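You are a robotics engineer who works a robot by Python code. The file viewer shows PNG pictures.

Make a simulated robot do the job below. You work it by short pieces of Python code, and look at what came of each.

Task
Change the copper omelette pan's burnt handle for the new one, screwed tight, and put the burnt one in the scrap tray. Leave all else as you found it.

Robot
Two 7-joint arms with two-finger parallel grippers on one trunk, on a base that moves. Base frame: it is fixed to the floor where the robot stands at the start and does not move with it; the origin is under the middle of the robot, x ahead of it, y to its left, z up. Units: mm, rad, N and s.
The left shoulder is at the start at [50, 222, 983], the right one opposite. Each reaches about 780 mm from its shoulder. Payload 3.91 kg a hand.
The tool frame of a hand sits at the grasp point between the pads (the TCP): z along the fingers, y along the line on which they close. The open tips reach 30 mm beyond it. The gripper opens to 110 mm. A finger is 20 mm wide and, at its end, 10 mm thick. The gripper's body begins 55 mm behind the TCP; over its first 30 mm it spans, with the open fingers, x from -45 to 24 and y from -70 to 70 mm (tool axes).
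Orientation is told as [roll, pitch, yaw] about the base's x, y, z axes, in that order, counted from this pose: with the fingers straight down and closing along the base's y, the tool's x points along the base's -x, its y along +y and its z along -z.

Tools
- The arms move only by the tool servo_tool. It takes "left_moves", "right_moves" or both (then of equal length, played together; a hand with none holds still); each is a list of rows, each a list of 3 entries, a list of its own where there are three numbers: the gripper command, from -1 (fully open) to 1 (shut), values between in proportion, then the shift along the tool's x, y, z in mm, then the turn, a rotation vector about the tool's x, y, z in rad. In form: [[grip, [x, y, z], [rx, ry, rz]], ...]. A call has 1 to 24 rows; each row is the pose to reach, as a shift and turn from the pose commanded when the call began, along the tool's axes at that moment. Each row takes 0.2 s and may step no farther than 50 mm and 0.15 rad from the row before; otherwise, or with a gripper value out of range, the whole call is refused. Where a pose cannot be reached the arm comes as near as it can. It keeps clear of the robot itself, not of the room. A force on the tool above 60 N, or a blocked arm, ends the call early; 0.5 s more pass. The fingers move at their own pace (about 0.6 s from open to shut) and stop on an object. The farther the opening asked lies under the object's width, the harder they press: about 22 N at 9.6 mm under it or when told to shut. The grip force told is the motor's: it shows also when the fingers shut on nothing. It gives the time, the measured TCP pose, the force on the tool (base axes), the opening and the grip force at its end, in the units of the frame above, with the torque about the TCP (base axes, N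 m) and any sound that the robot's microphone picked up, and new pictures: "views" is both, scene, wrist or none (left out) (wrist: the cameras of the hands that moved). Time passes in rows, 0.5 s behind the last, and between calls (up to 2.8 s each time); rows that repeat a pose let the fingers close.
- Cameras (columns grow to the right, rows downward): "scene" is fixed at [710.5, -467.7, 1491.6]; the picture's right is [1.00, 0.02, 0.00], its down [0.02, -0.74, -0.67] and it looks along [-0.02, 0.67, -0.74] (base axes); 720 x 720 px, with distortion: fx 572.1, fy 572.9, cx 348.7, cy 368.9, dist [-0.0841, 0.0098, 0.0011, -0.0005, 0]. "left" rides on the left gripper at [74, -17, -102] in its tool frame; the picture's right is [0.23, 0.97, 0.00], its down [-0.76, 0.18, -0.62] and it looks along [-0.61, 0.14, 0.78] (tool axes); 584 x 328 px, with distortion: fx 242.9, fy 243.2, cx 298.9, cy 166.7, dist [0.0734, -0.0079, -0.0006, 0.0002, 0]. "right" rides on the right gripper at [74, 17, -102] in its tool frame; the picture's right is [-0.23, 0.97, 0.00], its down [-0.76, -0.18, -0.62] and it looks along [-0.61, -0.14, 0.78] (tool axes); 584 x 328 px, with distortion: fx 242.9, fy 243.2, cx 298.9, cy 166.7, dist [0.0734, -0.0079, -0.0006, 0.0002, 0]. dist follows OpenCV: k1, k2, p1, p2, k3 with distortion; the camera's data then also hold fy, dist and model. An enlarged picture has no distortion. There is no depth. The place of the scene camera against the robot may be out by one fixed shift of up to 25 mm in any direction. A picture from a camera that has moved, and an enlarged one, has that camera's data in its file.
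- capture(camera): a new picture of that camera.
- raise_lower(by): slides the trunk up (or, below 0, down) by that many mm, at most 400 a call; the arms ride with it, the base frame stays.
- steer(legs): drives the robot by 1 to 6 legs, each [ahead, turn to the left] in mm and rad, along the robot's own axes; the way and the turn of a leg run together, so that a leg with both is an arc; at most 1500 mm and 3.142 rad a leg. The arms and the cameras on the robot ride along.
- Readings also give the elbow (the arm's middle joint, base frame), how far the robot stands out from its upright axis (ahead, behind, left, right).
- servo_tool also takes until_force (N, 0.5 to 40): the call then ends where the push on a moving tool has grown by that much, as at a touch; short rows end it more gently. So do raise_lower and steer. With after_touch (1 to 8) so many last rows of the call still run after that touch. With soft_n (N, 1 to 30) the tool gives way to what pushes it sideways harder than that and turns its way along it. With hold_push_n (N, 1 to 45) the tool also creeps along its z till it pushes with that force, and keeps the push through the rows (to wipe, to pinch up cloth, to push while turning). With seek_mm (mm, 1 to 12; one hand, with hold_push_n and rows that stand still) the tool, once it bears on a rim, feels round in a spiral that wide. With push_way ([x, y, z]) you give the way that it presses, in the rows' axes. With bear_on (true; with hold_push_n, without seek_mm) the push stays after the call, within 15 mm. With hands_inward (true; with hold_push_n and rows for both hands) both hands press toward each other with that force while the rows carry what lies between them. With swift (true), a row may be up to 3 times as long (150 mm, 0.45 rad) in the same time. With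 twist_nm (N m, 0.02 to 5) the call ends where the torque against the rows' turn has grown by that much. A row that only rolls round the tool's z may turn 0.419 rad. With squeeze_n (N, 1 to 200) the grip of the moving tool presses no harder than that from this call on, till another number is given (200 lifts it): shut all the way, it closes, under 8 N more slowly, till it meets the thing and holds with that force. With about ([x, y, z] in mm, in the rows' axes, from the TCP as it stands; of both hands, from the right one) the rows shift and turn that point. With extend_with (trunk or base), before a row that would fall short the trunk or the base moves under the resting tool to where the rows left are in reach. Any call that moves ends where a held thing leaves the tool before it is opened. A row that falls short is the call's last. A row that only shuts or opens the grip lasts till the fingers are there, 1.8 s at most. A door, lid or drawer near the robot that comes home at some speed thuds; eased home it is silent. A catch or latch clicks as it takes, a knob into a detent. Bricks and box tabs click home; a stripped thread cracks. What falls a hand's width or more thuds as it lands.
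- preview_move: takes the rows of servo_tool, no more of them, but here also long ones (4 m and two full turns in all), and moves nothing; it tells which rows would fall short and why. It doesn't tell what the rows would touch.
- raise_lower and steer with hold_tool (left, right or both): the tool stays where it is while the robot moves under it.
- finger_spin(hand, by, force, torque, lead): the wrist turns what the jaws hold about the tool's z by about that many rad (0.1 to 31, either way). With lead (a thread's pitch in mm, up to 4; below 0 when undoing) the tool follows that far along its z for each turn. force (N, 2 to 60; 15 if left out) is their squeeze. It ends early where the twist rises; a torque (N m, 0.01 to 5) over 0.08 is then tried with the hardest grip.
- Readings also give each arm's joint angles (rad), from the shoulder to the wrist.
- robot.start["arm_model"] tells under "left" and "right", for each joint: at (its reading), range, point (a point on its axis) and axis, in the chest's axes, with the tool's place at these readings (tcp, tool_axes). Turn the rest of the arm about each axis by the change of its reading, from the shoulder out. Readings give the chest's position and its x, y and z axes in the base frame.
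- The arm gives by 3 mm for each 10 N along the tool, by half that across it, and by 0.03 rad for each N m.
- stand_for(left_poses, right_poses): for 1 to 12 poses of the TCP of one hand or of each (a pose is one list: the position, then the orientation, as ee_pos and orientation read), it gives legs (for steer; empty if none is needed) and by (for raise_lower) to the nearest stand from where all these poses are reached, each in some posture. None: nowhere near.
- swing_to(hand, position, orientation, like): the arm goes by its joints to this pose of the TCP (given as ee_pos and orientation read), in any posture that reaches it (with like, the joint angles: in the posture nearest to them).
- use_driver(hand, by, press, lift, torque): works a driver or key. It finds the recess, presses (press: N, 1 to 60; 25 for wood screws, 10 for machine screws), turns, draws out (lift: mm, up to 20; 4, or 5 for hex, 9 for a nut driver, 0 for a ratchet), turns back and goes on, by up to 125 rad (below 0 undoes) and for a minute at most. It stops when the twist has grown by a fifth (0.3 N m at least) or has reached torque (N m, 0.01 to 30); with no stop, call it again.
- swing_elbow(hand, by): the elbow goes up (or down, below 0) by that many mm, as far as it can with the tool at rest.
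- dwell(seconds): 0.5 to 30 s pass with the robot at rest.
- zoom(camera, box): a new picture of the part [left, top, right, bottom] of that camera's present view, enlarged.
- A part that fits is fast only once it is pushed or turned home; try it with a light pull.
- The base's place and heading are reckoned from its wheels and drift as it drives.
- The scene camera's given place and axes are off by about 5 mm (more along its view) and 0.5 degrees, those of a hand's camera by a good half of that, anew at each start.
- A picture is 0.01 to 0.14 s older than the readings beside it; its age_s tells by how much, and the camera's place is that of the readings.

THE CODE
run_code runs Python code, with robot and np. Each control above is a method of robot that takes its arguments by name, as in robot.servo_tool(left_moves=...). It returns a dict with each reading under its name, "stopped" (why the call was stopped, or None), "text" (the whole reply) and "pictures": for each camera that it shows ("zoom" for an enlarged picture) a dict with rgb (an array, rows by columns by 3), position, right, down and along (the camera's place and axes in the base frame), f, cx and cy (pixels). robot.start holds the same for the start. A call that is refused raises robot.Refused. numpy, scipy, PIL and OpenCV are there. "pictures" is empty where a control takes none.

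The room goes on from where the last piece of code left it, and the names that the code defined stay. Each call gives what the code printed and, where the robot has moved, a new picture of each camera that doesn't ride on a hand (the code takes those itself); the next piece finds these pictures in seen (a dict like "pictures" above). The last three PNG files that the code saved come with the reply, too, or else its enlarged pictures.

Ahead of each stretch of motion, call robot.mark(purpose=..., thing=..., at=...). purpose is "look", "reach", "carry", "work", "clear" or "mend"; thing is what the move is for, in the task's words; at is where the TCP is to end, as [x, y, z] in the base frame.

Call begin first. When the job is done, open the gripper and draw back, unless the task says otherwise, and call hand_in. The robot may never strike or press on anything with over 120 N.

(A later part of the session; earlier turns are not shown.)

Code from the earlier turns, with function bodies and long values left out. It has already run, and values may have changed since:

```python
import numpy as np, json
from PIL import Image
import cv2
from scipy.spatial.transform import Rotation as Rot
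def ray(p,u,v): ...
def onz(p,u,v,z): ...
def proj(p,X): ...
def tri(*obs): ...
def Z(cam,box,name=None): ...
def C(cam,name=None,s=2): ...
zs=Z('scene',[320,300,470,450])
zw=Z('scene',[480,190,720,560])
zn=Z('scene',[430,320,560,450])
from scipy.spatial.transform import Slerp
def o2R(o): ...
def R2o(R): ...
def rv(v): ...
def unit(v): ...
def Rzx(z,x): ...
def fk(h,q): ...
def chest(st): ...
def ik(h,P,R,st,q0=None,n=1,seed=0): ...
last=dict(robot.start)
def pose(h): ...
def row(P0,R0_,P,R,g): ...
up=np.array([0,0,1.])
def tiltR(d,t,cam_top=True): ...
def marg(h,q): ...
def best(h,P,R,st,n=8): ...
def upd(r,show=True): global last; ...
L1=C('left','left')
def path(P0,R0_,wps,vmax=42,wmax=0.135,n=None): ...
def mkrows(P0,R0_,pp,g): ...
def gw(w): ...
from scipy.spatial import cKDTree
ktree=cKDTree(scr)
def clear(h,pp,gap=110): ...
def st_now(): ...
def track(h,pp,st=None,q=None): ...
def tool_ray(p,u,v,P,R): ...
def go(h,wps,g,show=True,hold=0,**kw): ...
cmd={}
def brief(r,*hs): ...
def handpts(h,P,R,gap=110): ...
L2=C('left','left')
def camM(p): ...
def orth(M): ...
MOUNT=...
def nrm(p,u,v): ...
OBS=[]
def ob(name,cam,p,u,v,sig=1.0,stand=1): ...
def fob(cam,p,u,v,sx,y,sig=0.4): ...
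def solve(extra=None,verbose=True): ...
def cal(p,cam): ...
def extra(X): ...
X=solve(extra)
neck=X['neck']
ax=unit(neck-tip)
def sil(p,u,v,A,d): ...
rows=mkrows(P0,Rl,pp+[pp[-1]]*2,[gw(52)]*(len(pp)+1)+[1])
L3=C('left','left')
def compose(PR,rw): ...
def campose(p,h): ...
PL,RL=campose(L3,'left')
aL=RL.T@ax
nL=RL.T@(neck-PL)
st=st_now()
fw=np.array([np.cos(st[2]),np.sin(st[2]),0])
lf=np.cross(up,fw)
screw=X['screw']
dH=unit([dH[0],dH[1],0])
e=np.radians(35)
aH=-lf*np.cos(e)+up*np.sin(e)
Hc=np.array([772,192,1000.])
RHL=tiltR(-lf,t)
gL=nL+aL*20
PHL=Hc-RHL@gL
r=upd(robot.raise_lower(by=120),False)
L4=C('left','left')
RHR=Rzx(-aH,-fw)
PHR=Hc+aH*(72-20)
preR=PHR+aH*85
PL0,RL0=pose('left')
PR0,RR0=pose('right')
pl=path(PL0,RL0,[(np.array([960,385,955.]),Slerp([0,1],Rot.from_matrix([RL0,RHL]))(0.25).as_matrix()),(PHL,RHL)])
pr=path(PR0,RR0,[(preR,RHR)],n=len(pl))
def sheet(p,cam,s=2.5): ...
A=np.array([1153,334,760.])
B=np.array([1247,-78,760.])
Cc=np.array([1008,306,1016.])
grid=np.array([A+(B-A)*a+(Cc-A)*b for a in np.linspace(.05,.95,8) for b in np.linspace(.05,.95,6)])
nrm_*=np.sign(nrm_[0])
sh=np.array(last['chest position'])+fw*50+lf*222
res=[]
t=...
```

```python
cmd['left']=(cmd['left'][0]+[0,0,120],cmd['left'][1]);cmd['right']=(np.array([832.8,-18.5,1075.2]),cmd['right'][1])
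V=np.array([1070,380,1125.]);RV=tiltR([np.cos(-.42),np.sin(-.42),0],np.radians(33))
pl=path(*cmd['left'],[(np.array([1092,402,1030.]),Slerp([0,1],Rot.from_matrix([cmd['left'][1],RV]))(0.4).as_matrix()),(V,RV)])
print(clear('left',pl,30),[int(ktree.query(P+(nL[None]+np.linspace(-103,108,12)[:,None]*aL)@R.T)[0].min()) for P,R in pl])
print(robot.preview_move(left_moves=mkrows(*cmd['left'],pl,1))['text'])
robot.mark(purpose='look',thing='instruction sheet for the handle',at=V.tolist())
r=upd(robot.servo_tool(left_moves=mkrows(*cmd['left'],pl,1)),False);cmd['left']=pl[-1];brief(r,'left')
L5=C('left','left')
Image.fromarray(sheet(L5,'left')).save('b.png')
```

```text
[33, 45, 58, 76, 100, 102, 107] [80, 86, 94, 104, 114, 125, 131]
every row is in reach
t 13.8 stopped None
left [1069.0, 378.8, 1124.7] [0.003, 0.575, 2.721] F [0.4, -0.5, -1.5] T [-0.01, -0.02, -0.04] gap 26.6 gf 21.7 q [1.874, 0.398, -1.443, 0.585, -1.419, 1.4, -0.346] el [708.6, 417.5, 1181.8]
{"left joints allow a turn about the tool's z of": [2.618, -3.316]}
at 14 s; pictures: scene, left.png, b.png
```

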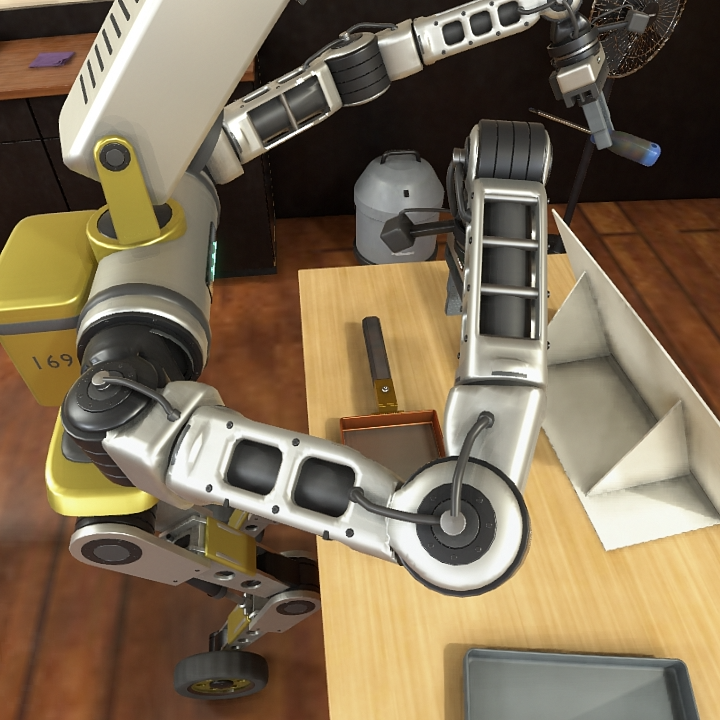

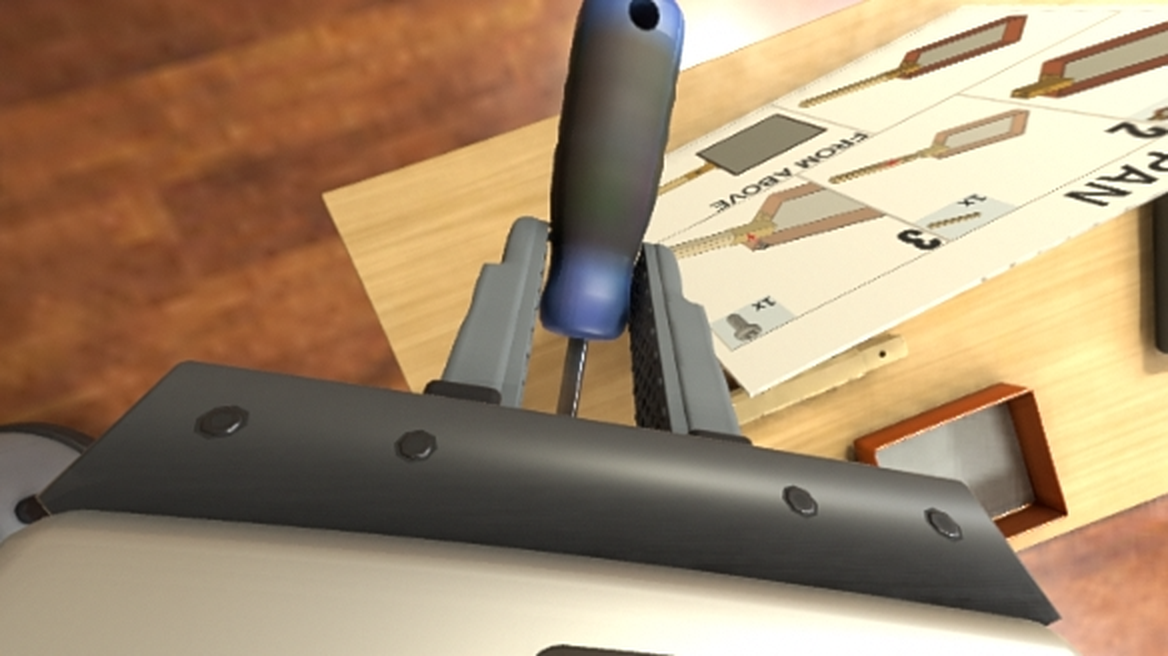

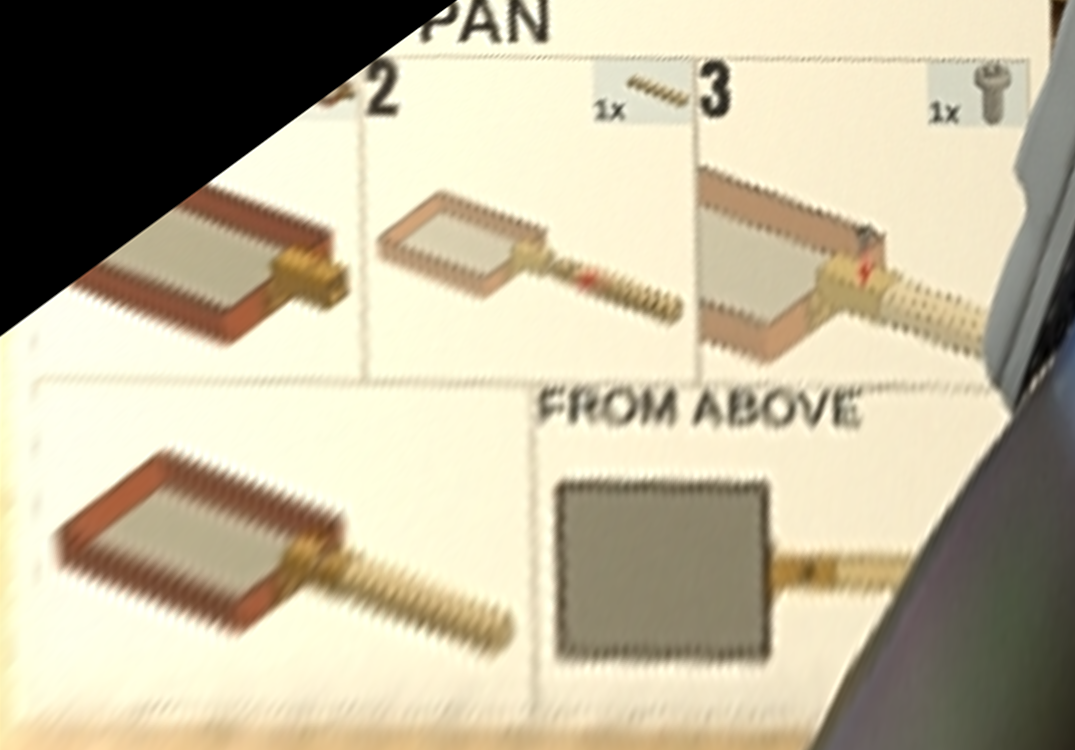

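```python
l5a=Z('left',[335,85,455,185]);
Image.fromarray(sheet(l5a,'left',5)[0:800,1300:2150]).save('a.png')
l5b=Z('left',[400,150,550,280],'b')
s5=Z('scene',[520,60,670,210],'c')
```

```text
at 14 s; pictures: a.png, b.png, c.png
```

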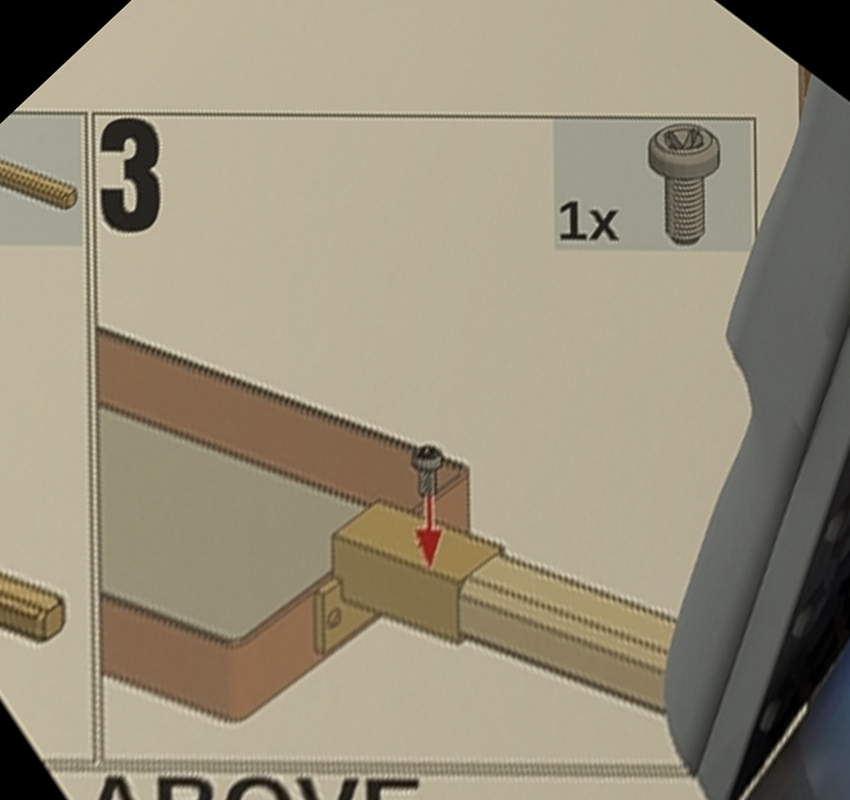

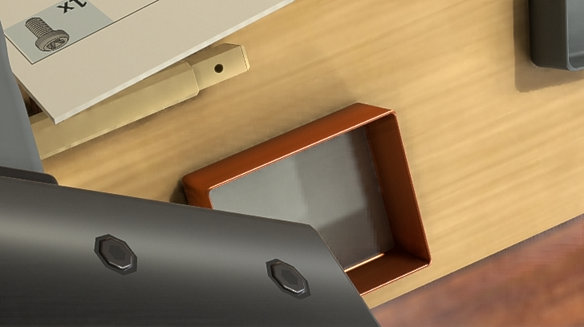

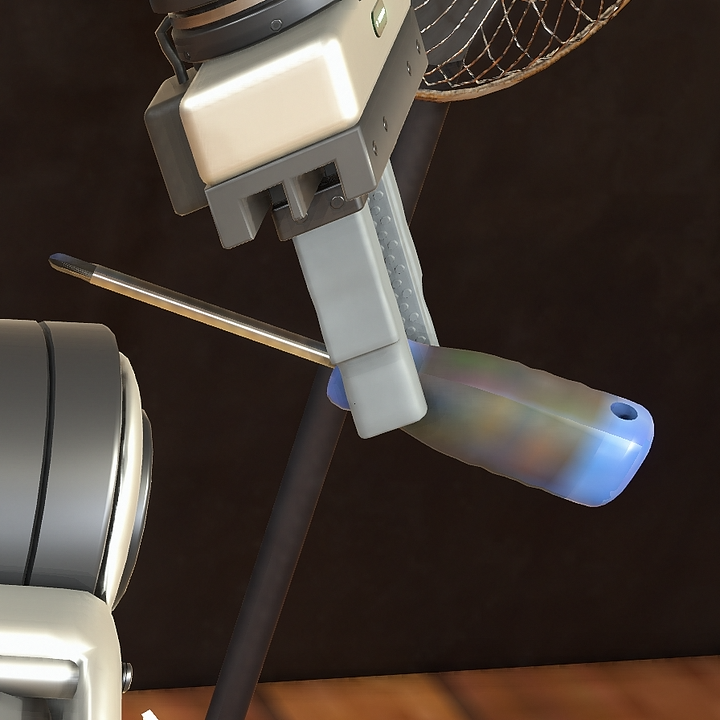

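```python
np.set_printoptions(precision=1)
ob('hole','left',l5b,219,68);ob('pan_se','left',l5b,395,110,2);ob('pan_sw','left',l5b,429,263,2);ob('pan_ne','left',l5b,210,189,2)
ob('top','left',l5b,55,122,1.5);ob('top','scene',zw,352,46,1.5)
X=solve(extra)
# driver in the left tool frame from the scene view, on the plane y=0
s5c=cal(s5,'scene');Pc,Rc=cmd['left']
for nm,(u,v) in dict(tip=(49,259),neck=(333,359),butt=(634,466)).items():
    o,w=tool_ray(s5c,u,v,Pc,Rc);print(nm,o+w*(0-o[1])/w[1])
print('expected',nL-103*aL,nL,nL+108*aL)
def go2(wl,wr,gl,gr,hold=0,show=True,**kw):
    pk={k:kw.pop(k) for k in ('vmax','wmax') if k in kw}
    n=max(len(path(*cmd['left'],wl,**pk)),len(path(*cmd['right'],wr,**pk)))
    pl=path(*cmd['left'],wl,n=n,**pk);pr=path(*cmd['right'],wr,n=n,**pk);assert len(pl)==len(pr)
    pl+=[pl[-1]]*hold;pr+=[pr[-1]]*hold
    f=lambda g:np.linspace(g[0],g[1],len(pl)+1)[1:] if isinstance(g,tuple) else g
    lm=mkrows(*cmd['left'],pl,f(gl));rm=mkrows(*cmd['right'],pr,f(gr))
    pv=robot.preview_move(left_moves=lm,right_moves=rm)['text']
    if 'every row' not in pv: print(pv);return
    r=upd(robot.servo_tool(left_moves=lm,right_moves=rm,**kw),False);cmd['left']=pl[-1];cmd['right']=pr[-1]
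    if show: brief(r,'left','right')
    return r
robot.mark(purpose='carry',thing='screwdriver',at=PHL.tolist())
r=go2([(PHL,RHL)],[(preR,RHR)],1,(-1,gw(64)))
R6=C('right','right');L6=C('left','left')
```

```text
scene [ 2.8 -7.7 12.9] [0.8 1.3 1.7]
left [ 2.6 -0.3  2.5] [ 3.6 -3.3 -0.4]
right [-1.2  1.8  1.4] [-3.7 -0.8  3.4]
finger [-0.1 -0.4] {0: array([ 8.3, -1.1, -4. ])}
bb [1151.2  333.8  757.9] [('l', 0.2), ('l', 0.2)]
bc [965.6 293.  757.8] [('s', 0.1), ('l', 0.8), ('r', 1.0)]
bn [1056.5 -117.6  757.9] [('s', 0.4), ('r', 0.3)]
hole [931.6  70.2 791.4] [('s', 0.1), ('r', 0.5), ('l', 0.4)]
neck [1105.5  399.1  767.9] [('s', 0.2), ('l', 0.3), ('r', 0.2), ('l', 0.2)]
pan_ne [834.1  95.5 790.6] [('s', 0.6), ('r', 1.0), ('l', 1.6)]
pan_se [856.6 -78.9 790.2] [('s', 1.1), ('r', 2.3), ('l', 1.2)]
pan_sw [710.7 -96.7 789.8] [('s', 2.3), ('l', 1.2), ('l', 0.6)]
screw [756.3 121.3 809.3] [('s', 0.5), ('l', 1.2)]
sock_i [746.3  91.2 806.2] [('s', 0.4), ('l', 0.3)]
sock_o [739.4 142.8 805.8] [('s', 0.4), ('l', 0.3)]
tcorner [589.  483.4 754.7] [('s', 0.5), ('l', 0.5)]
tip [1003.4  386.8  763.2] [('s', 0.5), ('l', 0.5)]
top [1004.4  301.9 1021.6] [('l', 0.3), ('s', 0.3)]
fres [ 0.5  1.  -0.1  0.1 -0.4 -0.3  0.   0.1  0.1  0.2  0.7 -1.1  0.1 -0.2  0.2 -0.5  0.2  0.  -0.1 -0.4 -0.2  0.5]
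tip [-93.1   0.  -56.4]
neck [-17.5   0.   10.8]
butt [59.2  0.  79.6]
expected [-92.3   1.4 -59.4] [-16.5   1.7  10.4] [62.9  2.1 83.6]
t 16.5 stopped None
left [772.3, 213.1, 1007.2] [0.002, 1.356, 1.709] F [-0.1, -0.5, -0.3] T [0.01, 0.02, 0.01] gap 26.6 gf 22.0 q [0.948, 1.232, -1.047, 2.136, -0.564, 0.768, -1.274] el [513.1, 569.6, 1038.1]
right [787.6, 80.5, 1079.5] [0.958, 0.002, 0.138] F [-0.7, -0.1, -0.6] T [0.0, -0.01, 0.0] gap 64.0 gf 0.0 q [1.426, 0.829, -1.061, 2.135, -1.183, 1.035, -1.854] el [756.1, -331.5, 1075.1]
{"left joints allow a turn about the tool's z of": [2.269, -5.061], "right joints allow a turn about the tool's z of": [6.109, -1.222]}
at 17 s; pictures: scene, right.png, left.png
```

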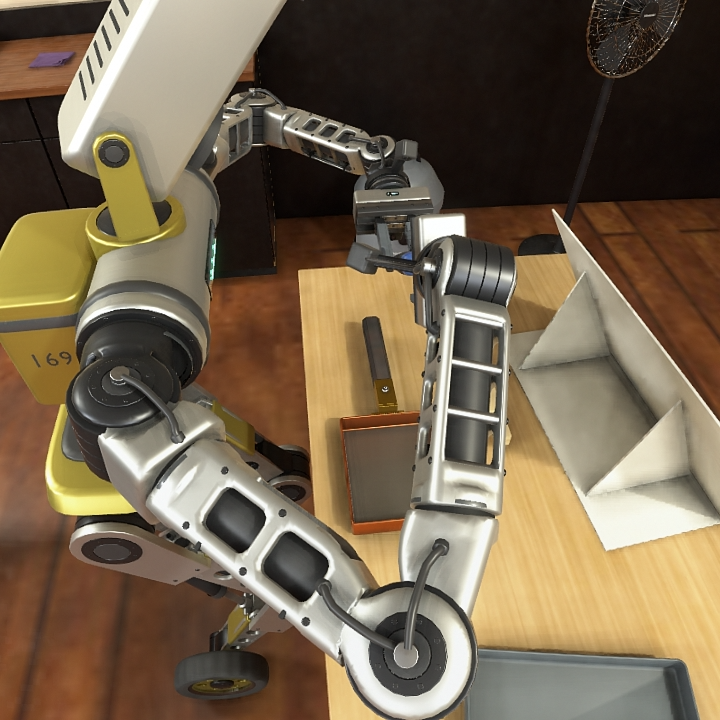

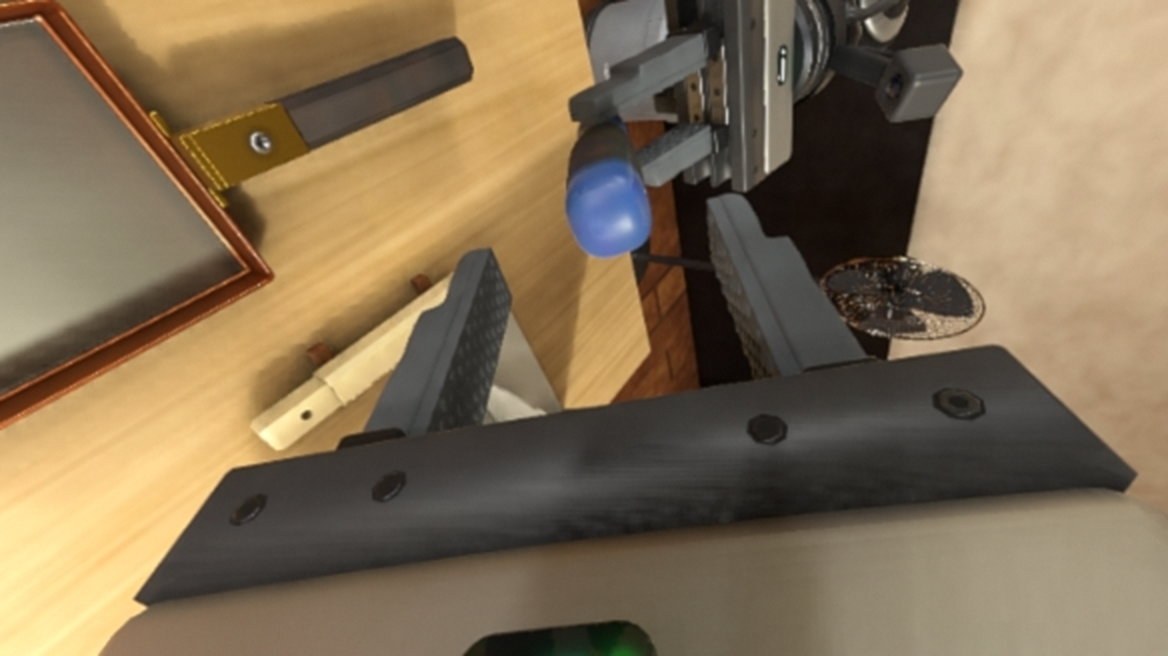

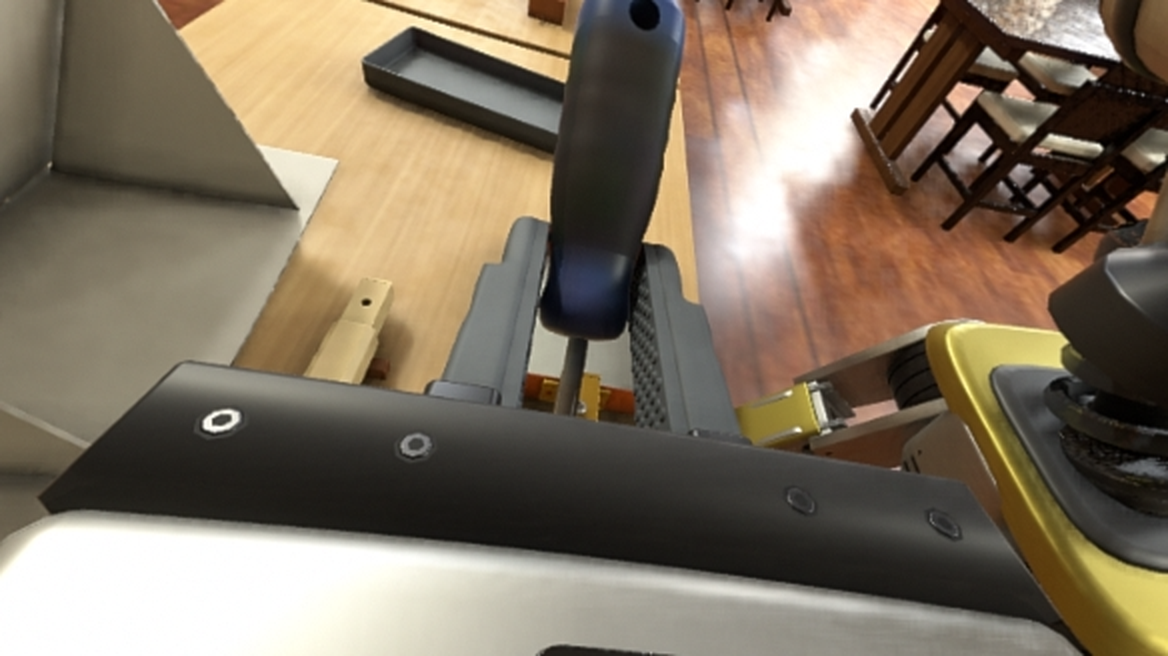

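```python
r6a=Z('right',[70,10,245,108],'a');r6b=Z('right',[115,130,255,228],'b');r6c=Z('right',[220,30,400,150])
def overlay(p,cam,pts,name,s=2,lines=()):
    pc=cal(p,cam);im=cv2.resize(p['rgb'],None,fx=s,fy=s,interpolation=cv2.INTER_CUBIC).copy()
    f=lambda X_:[tuple(int(round((a+.5)*s-.5)) for a in uv) for uv in proj(pc,X_)]
    for uv in f(pts): cv2.drawMarker(im,uv,(0,255,0),cv2.MARKER_CROSS,10,1)
    for ln in lines:
        q=f(ln)
        for a,b in zip(q[:-1],q[1:]): cv2.line(im,a,b,(255,0,255),1,cv2.LINE_AA)
    Image.fromarray(im).save(name+'.png')
Pc,Rc=cmd['left']
nL=np.array([-17.2,0,10.7]);aL=unit([152.3,0,136]);LD=103
ax_pts=Pc+(nL[None]+np.array([0,20,LD])[:,None]*aL)@Rc.T
sq=lambda s_,a:[Pc+Rc@(nL+aL*s_+np.array([0,a*i,0])+np.cross([0,1,0],aL)*a*j) for i,j in[(1,1),(1,-1),(-1,-1),(-1,1),(1,1)]]
overlay(r6c,'right',ax_pts,'c',lines=[sq(LD-5,15)])
Pr,Rr=cmd['right'];print((ax_pts-Pr)@Rr)
```

```text
[[ -1.8  -0.6 157.3]
 [ -1.8  -0.3 137.3]
 [ -1.8   1.   54.3]]
at 17 s; pictures: a.png, b.png, c.png
```

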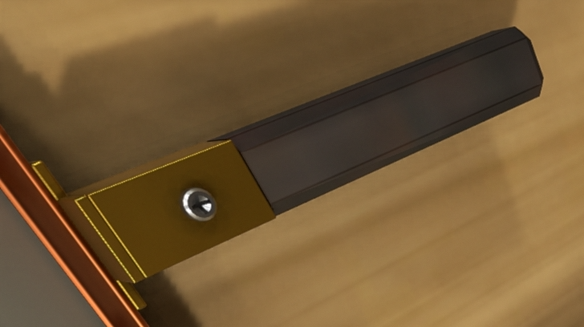

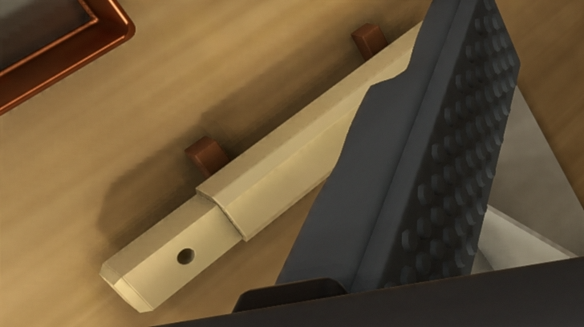

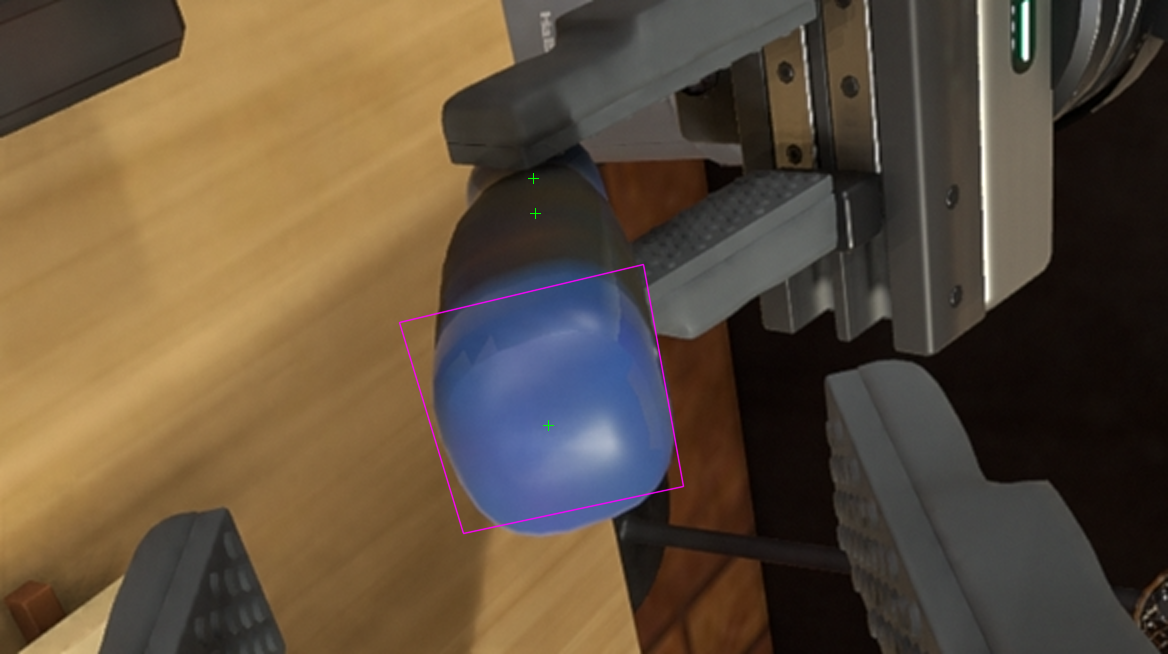

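```python
Pr,Rr=cmd['right']
PHR2=Pr+Rr@np.array([-2.2,0.7,86]);RHR2=Rr@rv([0.015,0,0])
robot.mark(purpose='reach',thing='screwdriver',at=PHR2.tolist())
pp=path(Pr,Rr,[(PHR2,RHR2)],vmax=25)
rows=mkrows(Pr,Rr,pp+[pp[-1]]*2,[gw(56)]*(len(pp)+1)+[1])
r=upd(robot.servo_tool(right_moves=rows),False);cmd['right']=pp[-1];brief(r,'left','right')
HAND=(cmd['left'],cmd['right'])
R7=C('right','right');L7=C('left','left')
```

```text
t 18.8 stopped None
left [772.4, 213.2, 1006.9] [0.008, 1.354, 1.716] F [1.7, -0.1, -0.8] T [0.07, 0.02, -0.01] gap 26.8 gf 22.0 q [0.949, 1.232, -1.047, 2.136, -0.565, 0.766, -1.271] el [516.4, 568.6, 1038.4]
right [779.3, 152.1, 1031.2] [0.949, -0.003, 0.142] F [-1.1, -0.5, 0.4] T [0.03, 0.0, 0.04] gap 28.9 gf 21.7 q [1.389, 0.614, -1.215, 2.093, -1.456, 0.92, -1.719] el [785.9, -277.7, 1058.3]
{'left_mean force': [0.51, 0.03, -1.56], 'right_mean force': [-0.37, 0.11, 0.37], "right joints allow a turn about the tool's z of": [6.283, -1.222]}
at 19 s; pictures: scene, right.png, left.png
```

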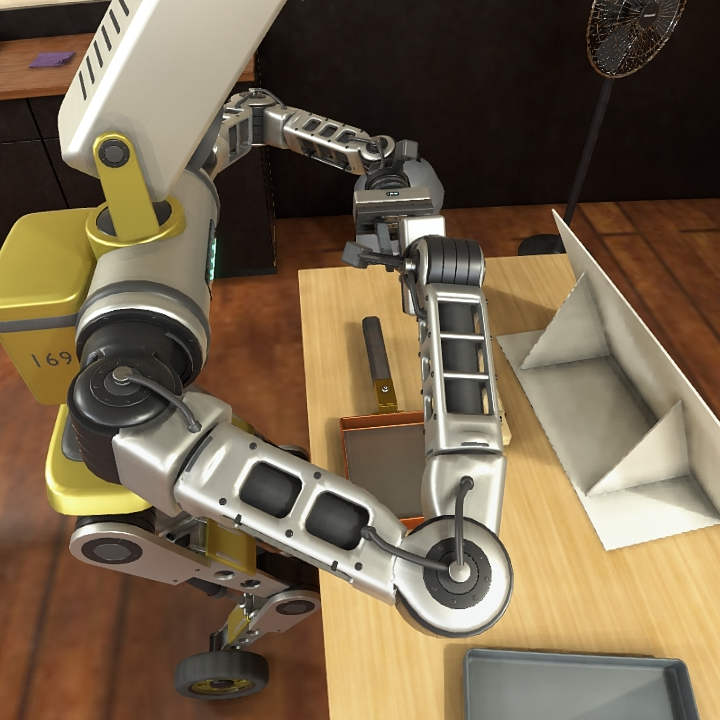

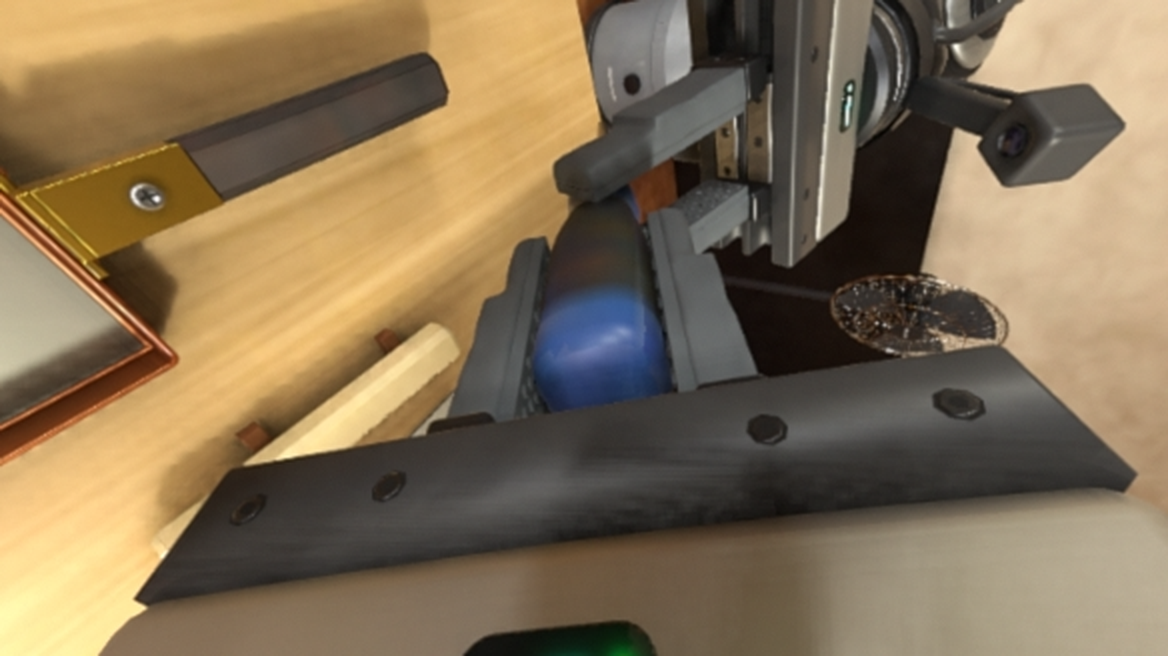

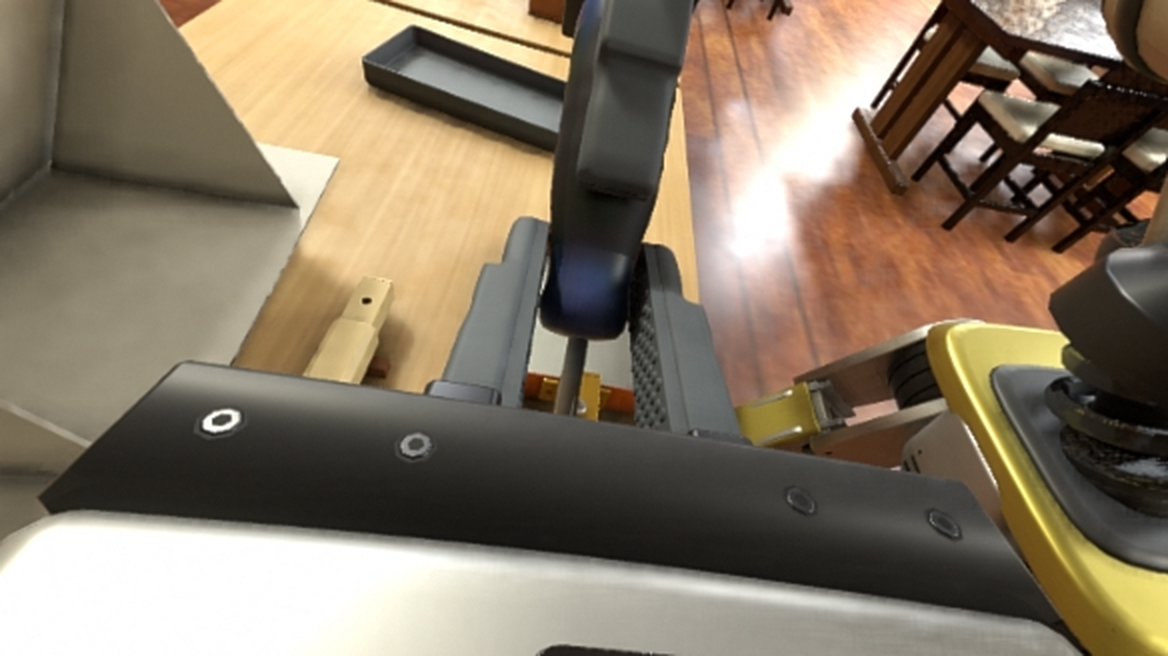

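```python
l7a=Z('left',[240,0,400,130],'a');r7a=Z('right',[0,20,230,150],'b');l7b=Z('left',[130,125,250,200],'c')
```

```text
at 19 s; pictures: a.png, b.png, c.png
```

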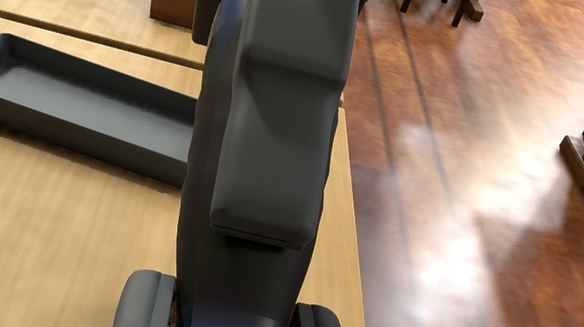

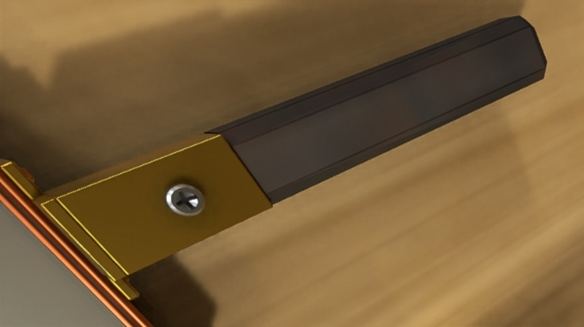

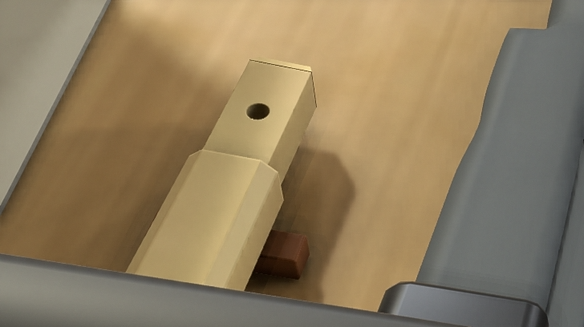

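```python
OBS[:]=[o for o in OBS if not o[0].startswith('pan_')]
ob('sock_o2','scene',zs,344,376);ob('sock_i2','scene',zs,369,494)
for p_,pts in [(r6a,[(232,140),(275,216),(89,195),(146,277),(199,205),(529,40),(543,79)]),(r7a,[(222,133),(273,207),(55,198),(128,274),(185,201),(532,27),(546,64)])]:
    for nme,(u,v) in zip(['sock_o','sock_o2','sock_i','sock_i2','screw','he1','he2'],pts): ob(nme,'right',p_,u,v)
ob('he1','scene',zs,219,83);ob('he2','scene',zs,269,80)
ob('hole','right',r6b,185,256);ob('hole','left',l7b,258,111)
ob('tg1','scene',zn,369,643);ob('tg2','scene',zn,447,636);ob('tg1','left',l7b,311,71);ob('tg2','left',l7b,249,60);ob('tg2','right',r6b,154,308)
ob('sh1','scene',zn,332,501);ob('sh2','scene',zn,398,495);ob('sh1','left',l7b,263,161);ob('sh2','left',l7b,204,151)
ob('bn','left',L7,338/2-.25,157/2-.25,1.5)
ob('screw','left',L7,581/2-.25,408/2-.25,2.5)
def extra(X): return [(X['bc'][2]-X['bn'][2])/1,(X['bc'][2]-X['bb'][2])/1,(X['sock_o'][2]-X['sock_i'][2])/1,(X['bc'][2]-X['tcorner'][2]-3)/1.5]
X=solve(extra)
znc=cal(zn,'scene');zsh=(X['sh1'][2]+X['sh2'][2])/2
print('butt',onz(znc,207,131,zsh),onz(znc,270,128,zsh))
```

```text
scene [ 1.7 -7.6 12.3] [1.9 1.9 1.8]
left [2.5 0.2 1.3] [ 2.6 -2.7 -1.4]
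right [-0.9  3.2 -0.9] [ 1.1 -3.3  6.6]
finger [-0.1 -1.3] {0: array([ 8.8, -1.8, -3. ])}
bb [1150.3  334.1  760. ] [('l', 0.4), ('l', 0.3)]
bc [965.2 292.7 759.8] [('s', 0.3), ('l', 1.0), ('r', 1.1)]
bn [1055.2 -118.6  760.2] [('s', 0.7), ('r', 1.4), ('l', 2.0)]
he1 [725.9 294.6 800.8] [('r', 1.0), ('r', 0.8), ('s', 0.2)]
he2 [743.6 297.5 800. ] [('r', 0.1), ('r', 0.7), ('s', 0.8)]
hole [930.8  70.  792.7] [('s', 0.0), ('r', 0.4), ('l', 0.5), ('r', 0.3), ('l', 0.6)]
neck [1105.1  399.   769.2] [('s', 0.3), ('l', 0.3), ('r', 1.6), ('l', 0.3)]
screw [756.3 120.8 811.3] [('s', 0.5), ('l', 1.1), ('r', 1.3), ('r', 0.4), ('l', 1.8)]
sh1 [917.7  91.6 796.5] [('s', 0.6), ('l', 0.6)]
sh2 [936.6  94.2 796.3] [('s', 0.8), ('l', 0.7)]
sock_i [746.1  91.3 808.1] [('s', 0.4), ('l', 0.5), ('r', 1.4), ('r', 1.0)]
sock_i2 [774.   95.2 808. ] [('s', 0.2), ('r', 1.0), ('r', 0.9)]
sock_o [739.3 142.5 807.6] [('s', 0.8), ('l', 0.5), ('r', 1.4), ('r', 0.9)]
sock_o2 [767.5 145.7 807.3] [('s', 0.1), ('r', 0.4), ('r', 0.3)]
tcorner [588.6 482.6 756.6] [('s', 0.6), ('l', 0.6)]
tg1 [922.5  45.7 793. ] [('s', 0.1), ('l', 0.1)]
tg2 [944.1  49.2 792.8] [('s', 0.6), ('l', 0.4), ('r', 0.7)]
tip [1003.1  386.8  764.8] [('s', 0.6), ('l', 0.7)]
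top [1003.9  302.  1022.7] [('l', 0.4), ('s', 0.4)]
fres [ 0.9  1.1 -0.1  0.2 -0.5 -0.1  0.4  0.2  0.4  0.3  0.6 -1.  -0.1 -0.1  1.  -0.2  1.1  0.2 -1.  -0.3 -1.   0.4]
butt [900.6 238.7 796.4] [920.5 240.5 796.4]
at 19 s; pictures: none, as the robot has not moved
```

```python
screw=X['screw'].copy();mouth=(X['sock_o']+X['sock_o2'])/2;inner=(X['sock_i']+X['sock_i2'])/2
dH=unit(np.r_[(inner-(X['he1']+X['he2'])/2)[:2],0]);print(dH*100,mouth)
RLH=tiltR(dH,np.radians(50))
hc=np.r_[(mouth-dH*62)[:2],791.5];PLH=hc-RLH[:,2]*24;preL=PLH-RLH[:,2]*30+up*22
TIP=np.array([0.4,0,174.])
RV_=o2R([0,0,0.14]);preS=screw+up*22-RV_@TIP
Pl,Rl=cmd['left'];Pr,Rr=cmd['right']
pl=[(Pl,Rl)]*2+path(Pl,Rl,[(Pl-Rl[:,2]*55,Rl),(np.array([745,285,925.]),tiltR(dH,np.radians(62))),(preL,RLH)],vmax=26)
pr=[(Pr,Rr)]*3+path(Pr,Rr,[(preS,RV_)],n=len(pl)-3)
def drvpts(P,R): return P+(np.array([0,0,1.])*np.linspace(-33,174,30)[:,None])@R.T
print(len(pl),[int(cKDTree(handpts('left',*a,56)).query(np.r_[drvpts(*b),handpts('right',*b,30)])[0].min()) for a,b in zip(pl,pr)])
lm=mkrows(Pl,Rl,pl,gw(56));rm=mkrows(Pr,Rr,pr,1)
print(robot.preview_move(left_moves=lm,right_moves=rm)['text'])
robot.mark(purpose='carry',thing='screwdriver',at=preS.tolist())
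r=upd(robot.servo_tool(left_moves=lm,right_moves=rm),False);cmd['left']=pl[-1];cmd['right']=pr[-1];brief(r,'left','right')
R8=C('right','right');L8=C('left','left')
```

```text
[ 12.4 -99.2   0. ] [753.4 144.1 807.5]
13 [22, 22, 25, 39, 52, 64, 70, 75, 83, 90, 95, 99, 101]
every row is in reach
t 22.3 stopped None
left [740.6, 245.2, 848.9] [-0.006, 0.872, 1.691] F [0.2, -0.2, -0.7] T [0.02, 0.0, 0.0] gap 55.7 gf 0.1 q [0.906, 1.26, -1.292, 2.15, -1.182, 0.792, -1.068] el [504.7, 571.0, 1033.1]
right [755.6, 120.9, 1008.1] [0.003, 0.0, 0.136] F [0.7, -0.3, 0.1] T [0.0, -0.01, 0.01] gap 28.9 gf 22.0 q [1.81, 0.218, -1.454, 1.861, -1.299, 1.658, -1.471] el [804.2, -161.0, 1166.7]
{"left joints allow a turn about the tool's z of": [1.92, -4.189], "right joints allow a turn about the tool's z of": [5.585, -1.571]}
at 22 s; pictures: scene, right.png, left.png
```

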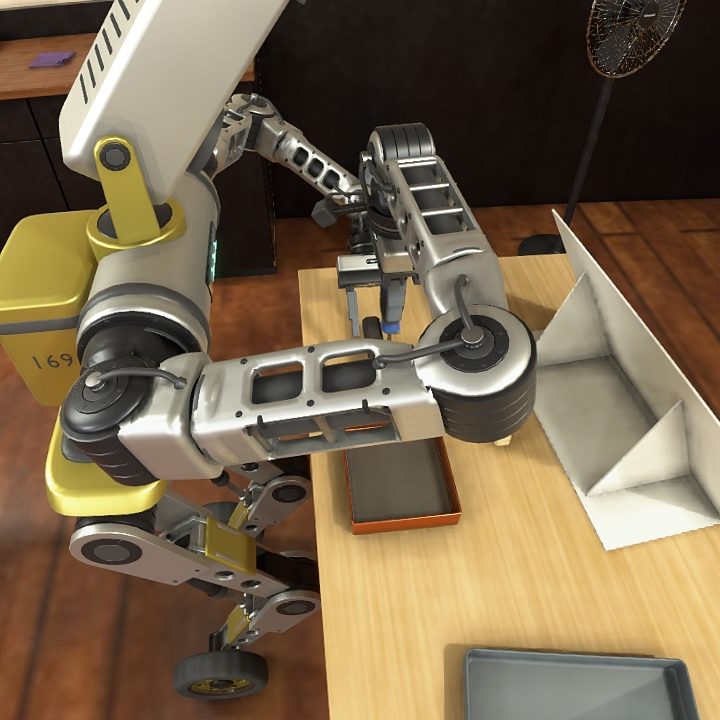

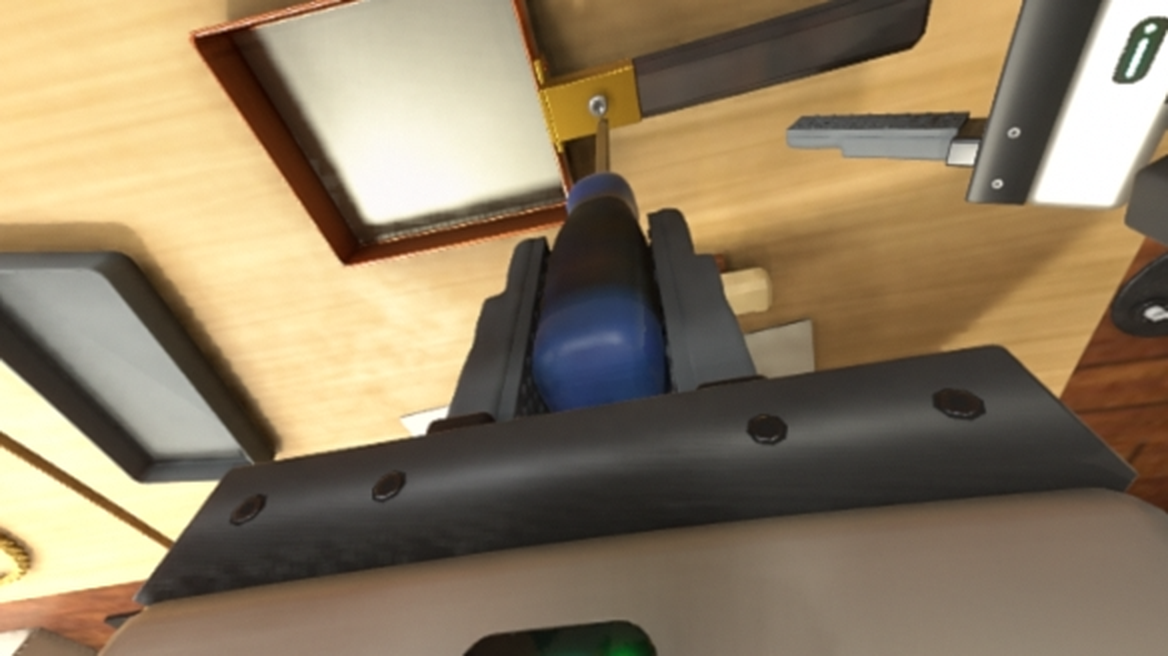

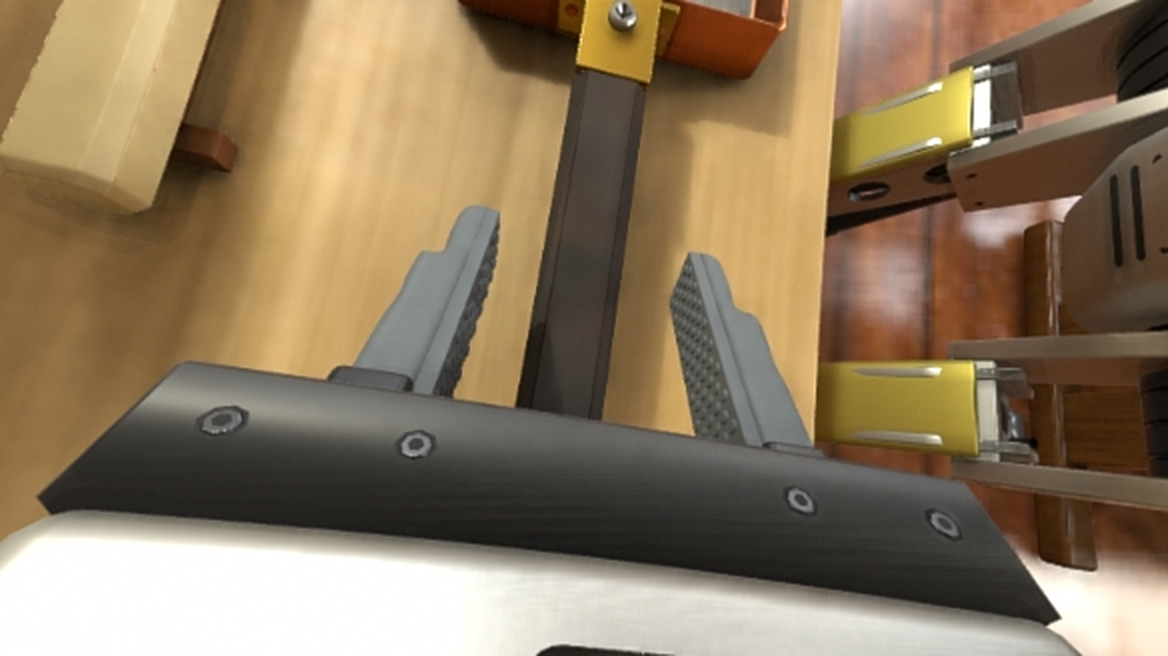

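```python
r8a=Z('right',[255,25,345,85],'a');l8a=Z('left',[265,0,365,56],'b');r8b=Z('right',[330,0,480,85],'c')
```

```text
at 22 s; pictures: a.png, b.png, c.png
```

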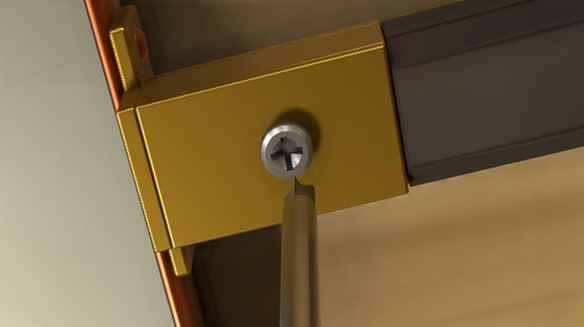

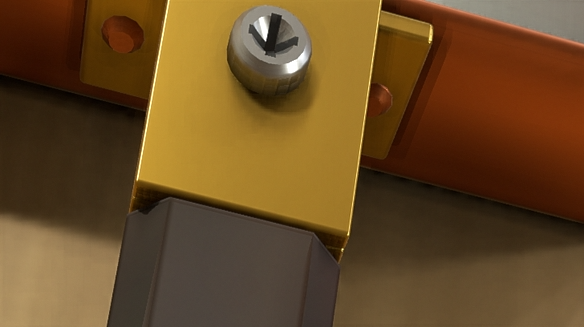

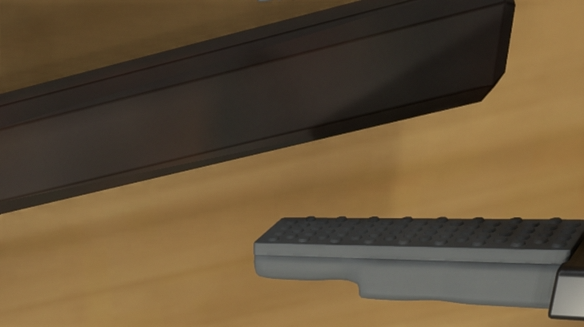

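```python
for nme,(u,v) in zip(['sock_o','sock_o2','sock_i','sock_i2','screw'],[(384,44),(409,192),(136,108),(171,248),(287,154)]): ob(nme,'right',r8a,u,v,0.7)
for nme,(u,v) in zip(['sock_o','sock_o2','screw'],[(351,235),(138,181),(272,31)]): ob(nme,'left',l8a,u,v,0.6)
ob('he2','right',r8b,504,72)
X=solve(extra)
Pr,Rr=campose(r8a,'right');print(Pr,cmd['right'][0],campose(l8a,'left')[0],cmd['left'][0])
o,w=tool_ray(cal(r8a,'right'),296,177,Pr,Rr);print('tip',o+w*(174-o[2])/w[2])
o,w=tool_ray(cal(R8,'right'),601/2,196/2,Pr,Rr);print('neck',o+w*(76-o[2])/w[2])
print('screw in R',Rr.T@(X['screw']-Pr))
l8c=cal(l8a,'left')
print('head dia',np.linalg.norm(onz(l8c,228,50,X['screw'][2]-2)-onz(l8c,312,50,X['screw'][2]-2)))
L8c=cal(L8,'left')
for z in (807,804):print('handle top',z,onz(l8c,173,198,z),onz(l8c,313,233,z),onz(L8c,538/2,408/2,z-3),onz(L8c,588/2,415/2,z-3))
```

```text
scene [ 2.6 -9.9 17.2] [0.8 2.6 4.1]
left [ 2.7 -0.   1.8] [ 1.7 -3.6 -0.7]
right [-1.6  2.6  0.9] [-1.  -0.7  5.7]
finger [-0.1 -1.1] {0: array([11.2, -1.2, -2.7])}
bb [1150.2  334.   760. ] [('l', 0.6), ('l', 0.4)]
bc [965.5 292.6 759.8] [('s', 0.1), ('l', 1.0), ('r', 1.5)]
bn [1054.4 -117.2  760.6] [('s', 1.2), ('r', 1.0), ('l', 2.4)]
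he1 [727.4 294.  802.3] [('r', 1.1), ('r', 1.0), ('s', 0.2)]
he2 [745.1 299.4 798.7] [('r', 0.3), ('r', 0.9), ('s', 0.9), ('r', 0.2)]
hole [930.8  70.7 793.3] [('s', 0.4), ('r', 1.5), ('l', 1.0), ('r', 1.0), ('l', 1.0)]
neck [1105.3  398.9  768.9] [('s', 0.1), ('l', 0.4), ('r', 1.1), ('l', 0.4)]
screw [757.7 121.8 812.7] [('s', 0.6), ('l', 1.4), ('r', 1.2), ('r', 1.0), ('l', 2.8), ('r', 1.1), ('l', 0.6)]
sh1 [917.5  92.2 797.4] [('s', 0.8), ('l', 0.8)]
sh2 [936.3  94.8 797.2] [('s', 1.0), ('l', 0.9)]
sock_i [747.1  92.8 809.1] [('s', 0.5), ('l', 0.9), ('r', 1.4), ('r', 1.2), ('r', 0.8)]
sock_i2 [774.9  96.4 808.6] [('s', 0.3), ('r', 1.2), ('r', 1.0), ('r', 0.1)]
sock_o [740.6 143.2 808.9] [('s', 0.9), ('l', 0.8), ('r', 1.5), ('r', 1.1), ('r', 0.5), ('l', 0.4)]
sock_o2 [768.5 146.5 808.8] [('s', 0.4), ('r', 0.8), ('r', 0.6), ('r', 0.9), ('l', 0.3)]
tcorner [591.2 482.9 756.7] [('s', 0.5), ('l', 0.5)]
tg1 [922.1  46.5 793.9] [('s', 0.1), ('l', 0.1)]
tg2 [943.8  50.1 794. ] [('s', 0.7), ('l', 0.6), ('r', 1.1)]
tip [1003.6  386.8  764.3] [('s', 0.6), ('l', 0.6)]
top [1003.9  301.8 1022. ] [('l', 0.6), ('s', 0.6)]
fres [ 0.6  1.  -0.2  0.  -0.4 -0.5  0.1  0.1  0.1  0.2  0.7 -1.1  0.  -0.3  0.6 -0.3  0.7  0.2  0.2 -0.5  0.2  0.4]
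[ 756.9  122.8 1008.2] [ 756.7  120.9 1007.3] [741.9 246.9 848.1] [740.6 246.7 848.2]
tip [  0.5   1.1 174. ]
neck [-1.9 -0.5 76. ]
screw in R [ -0.2  -1.9 195.5]
head dia 11.316131324081324
handle top 807 [764.  145.3 807. ] [745.5 142.9 807. ] [746.1 270.4 804. ] [729.3 268.  804. ]
handle top 804 [764.2 142.8 804. ] [745.4 140.4 804. ] [746.  270.2 801. ] [728.9 267.8 801. ]
at 22 s; pictures: none, as the robot has not moved
```

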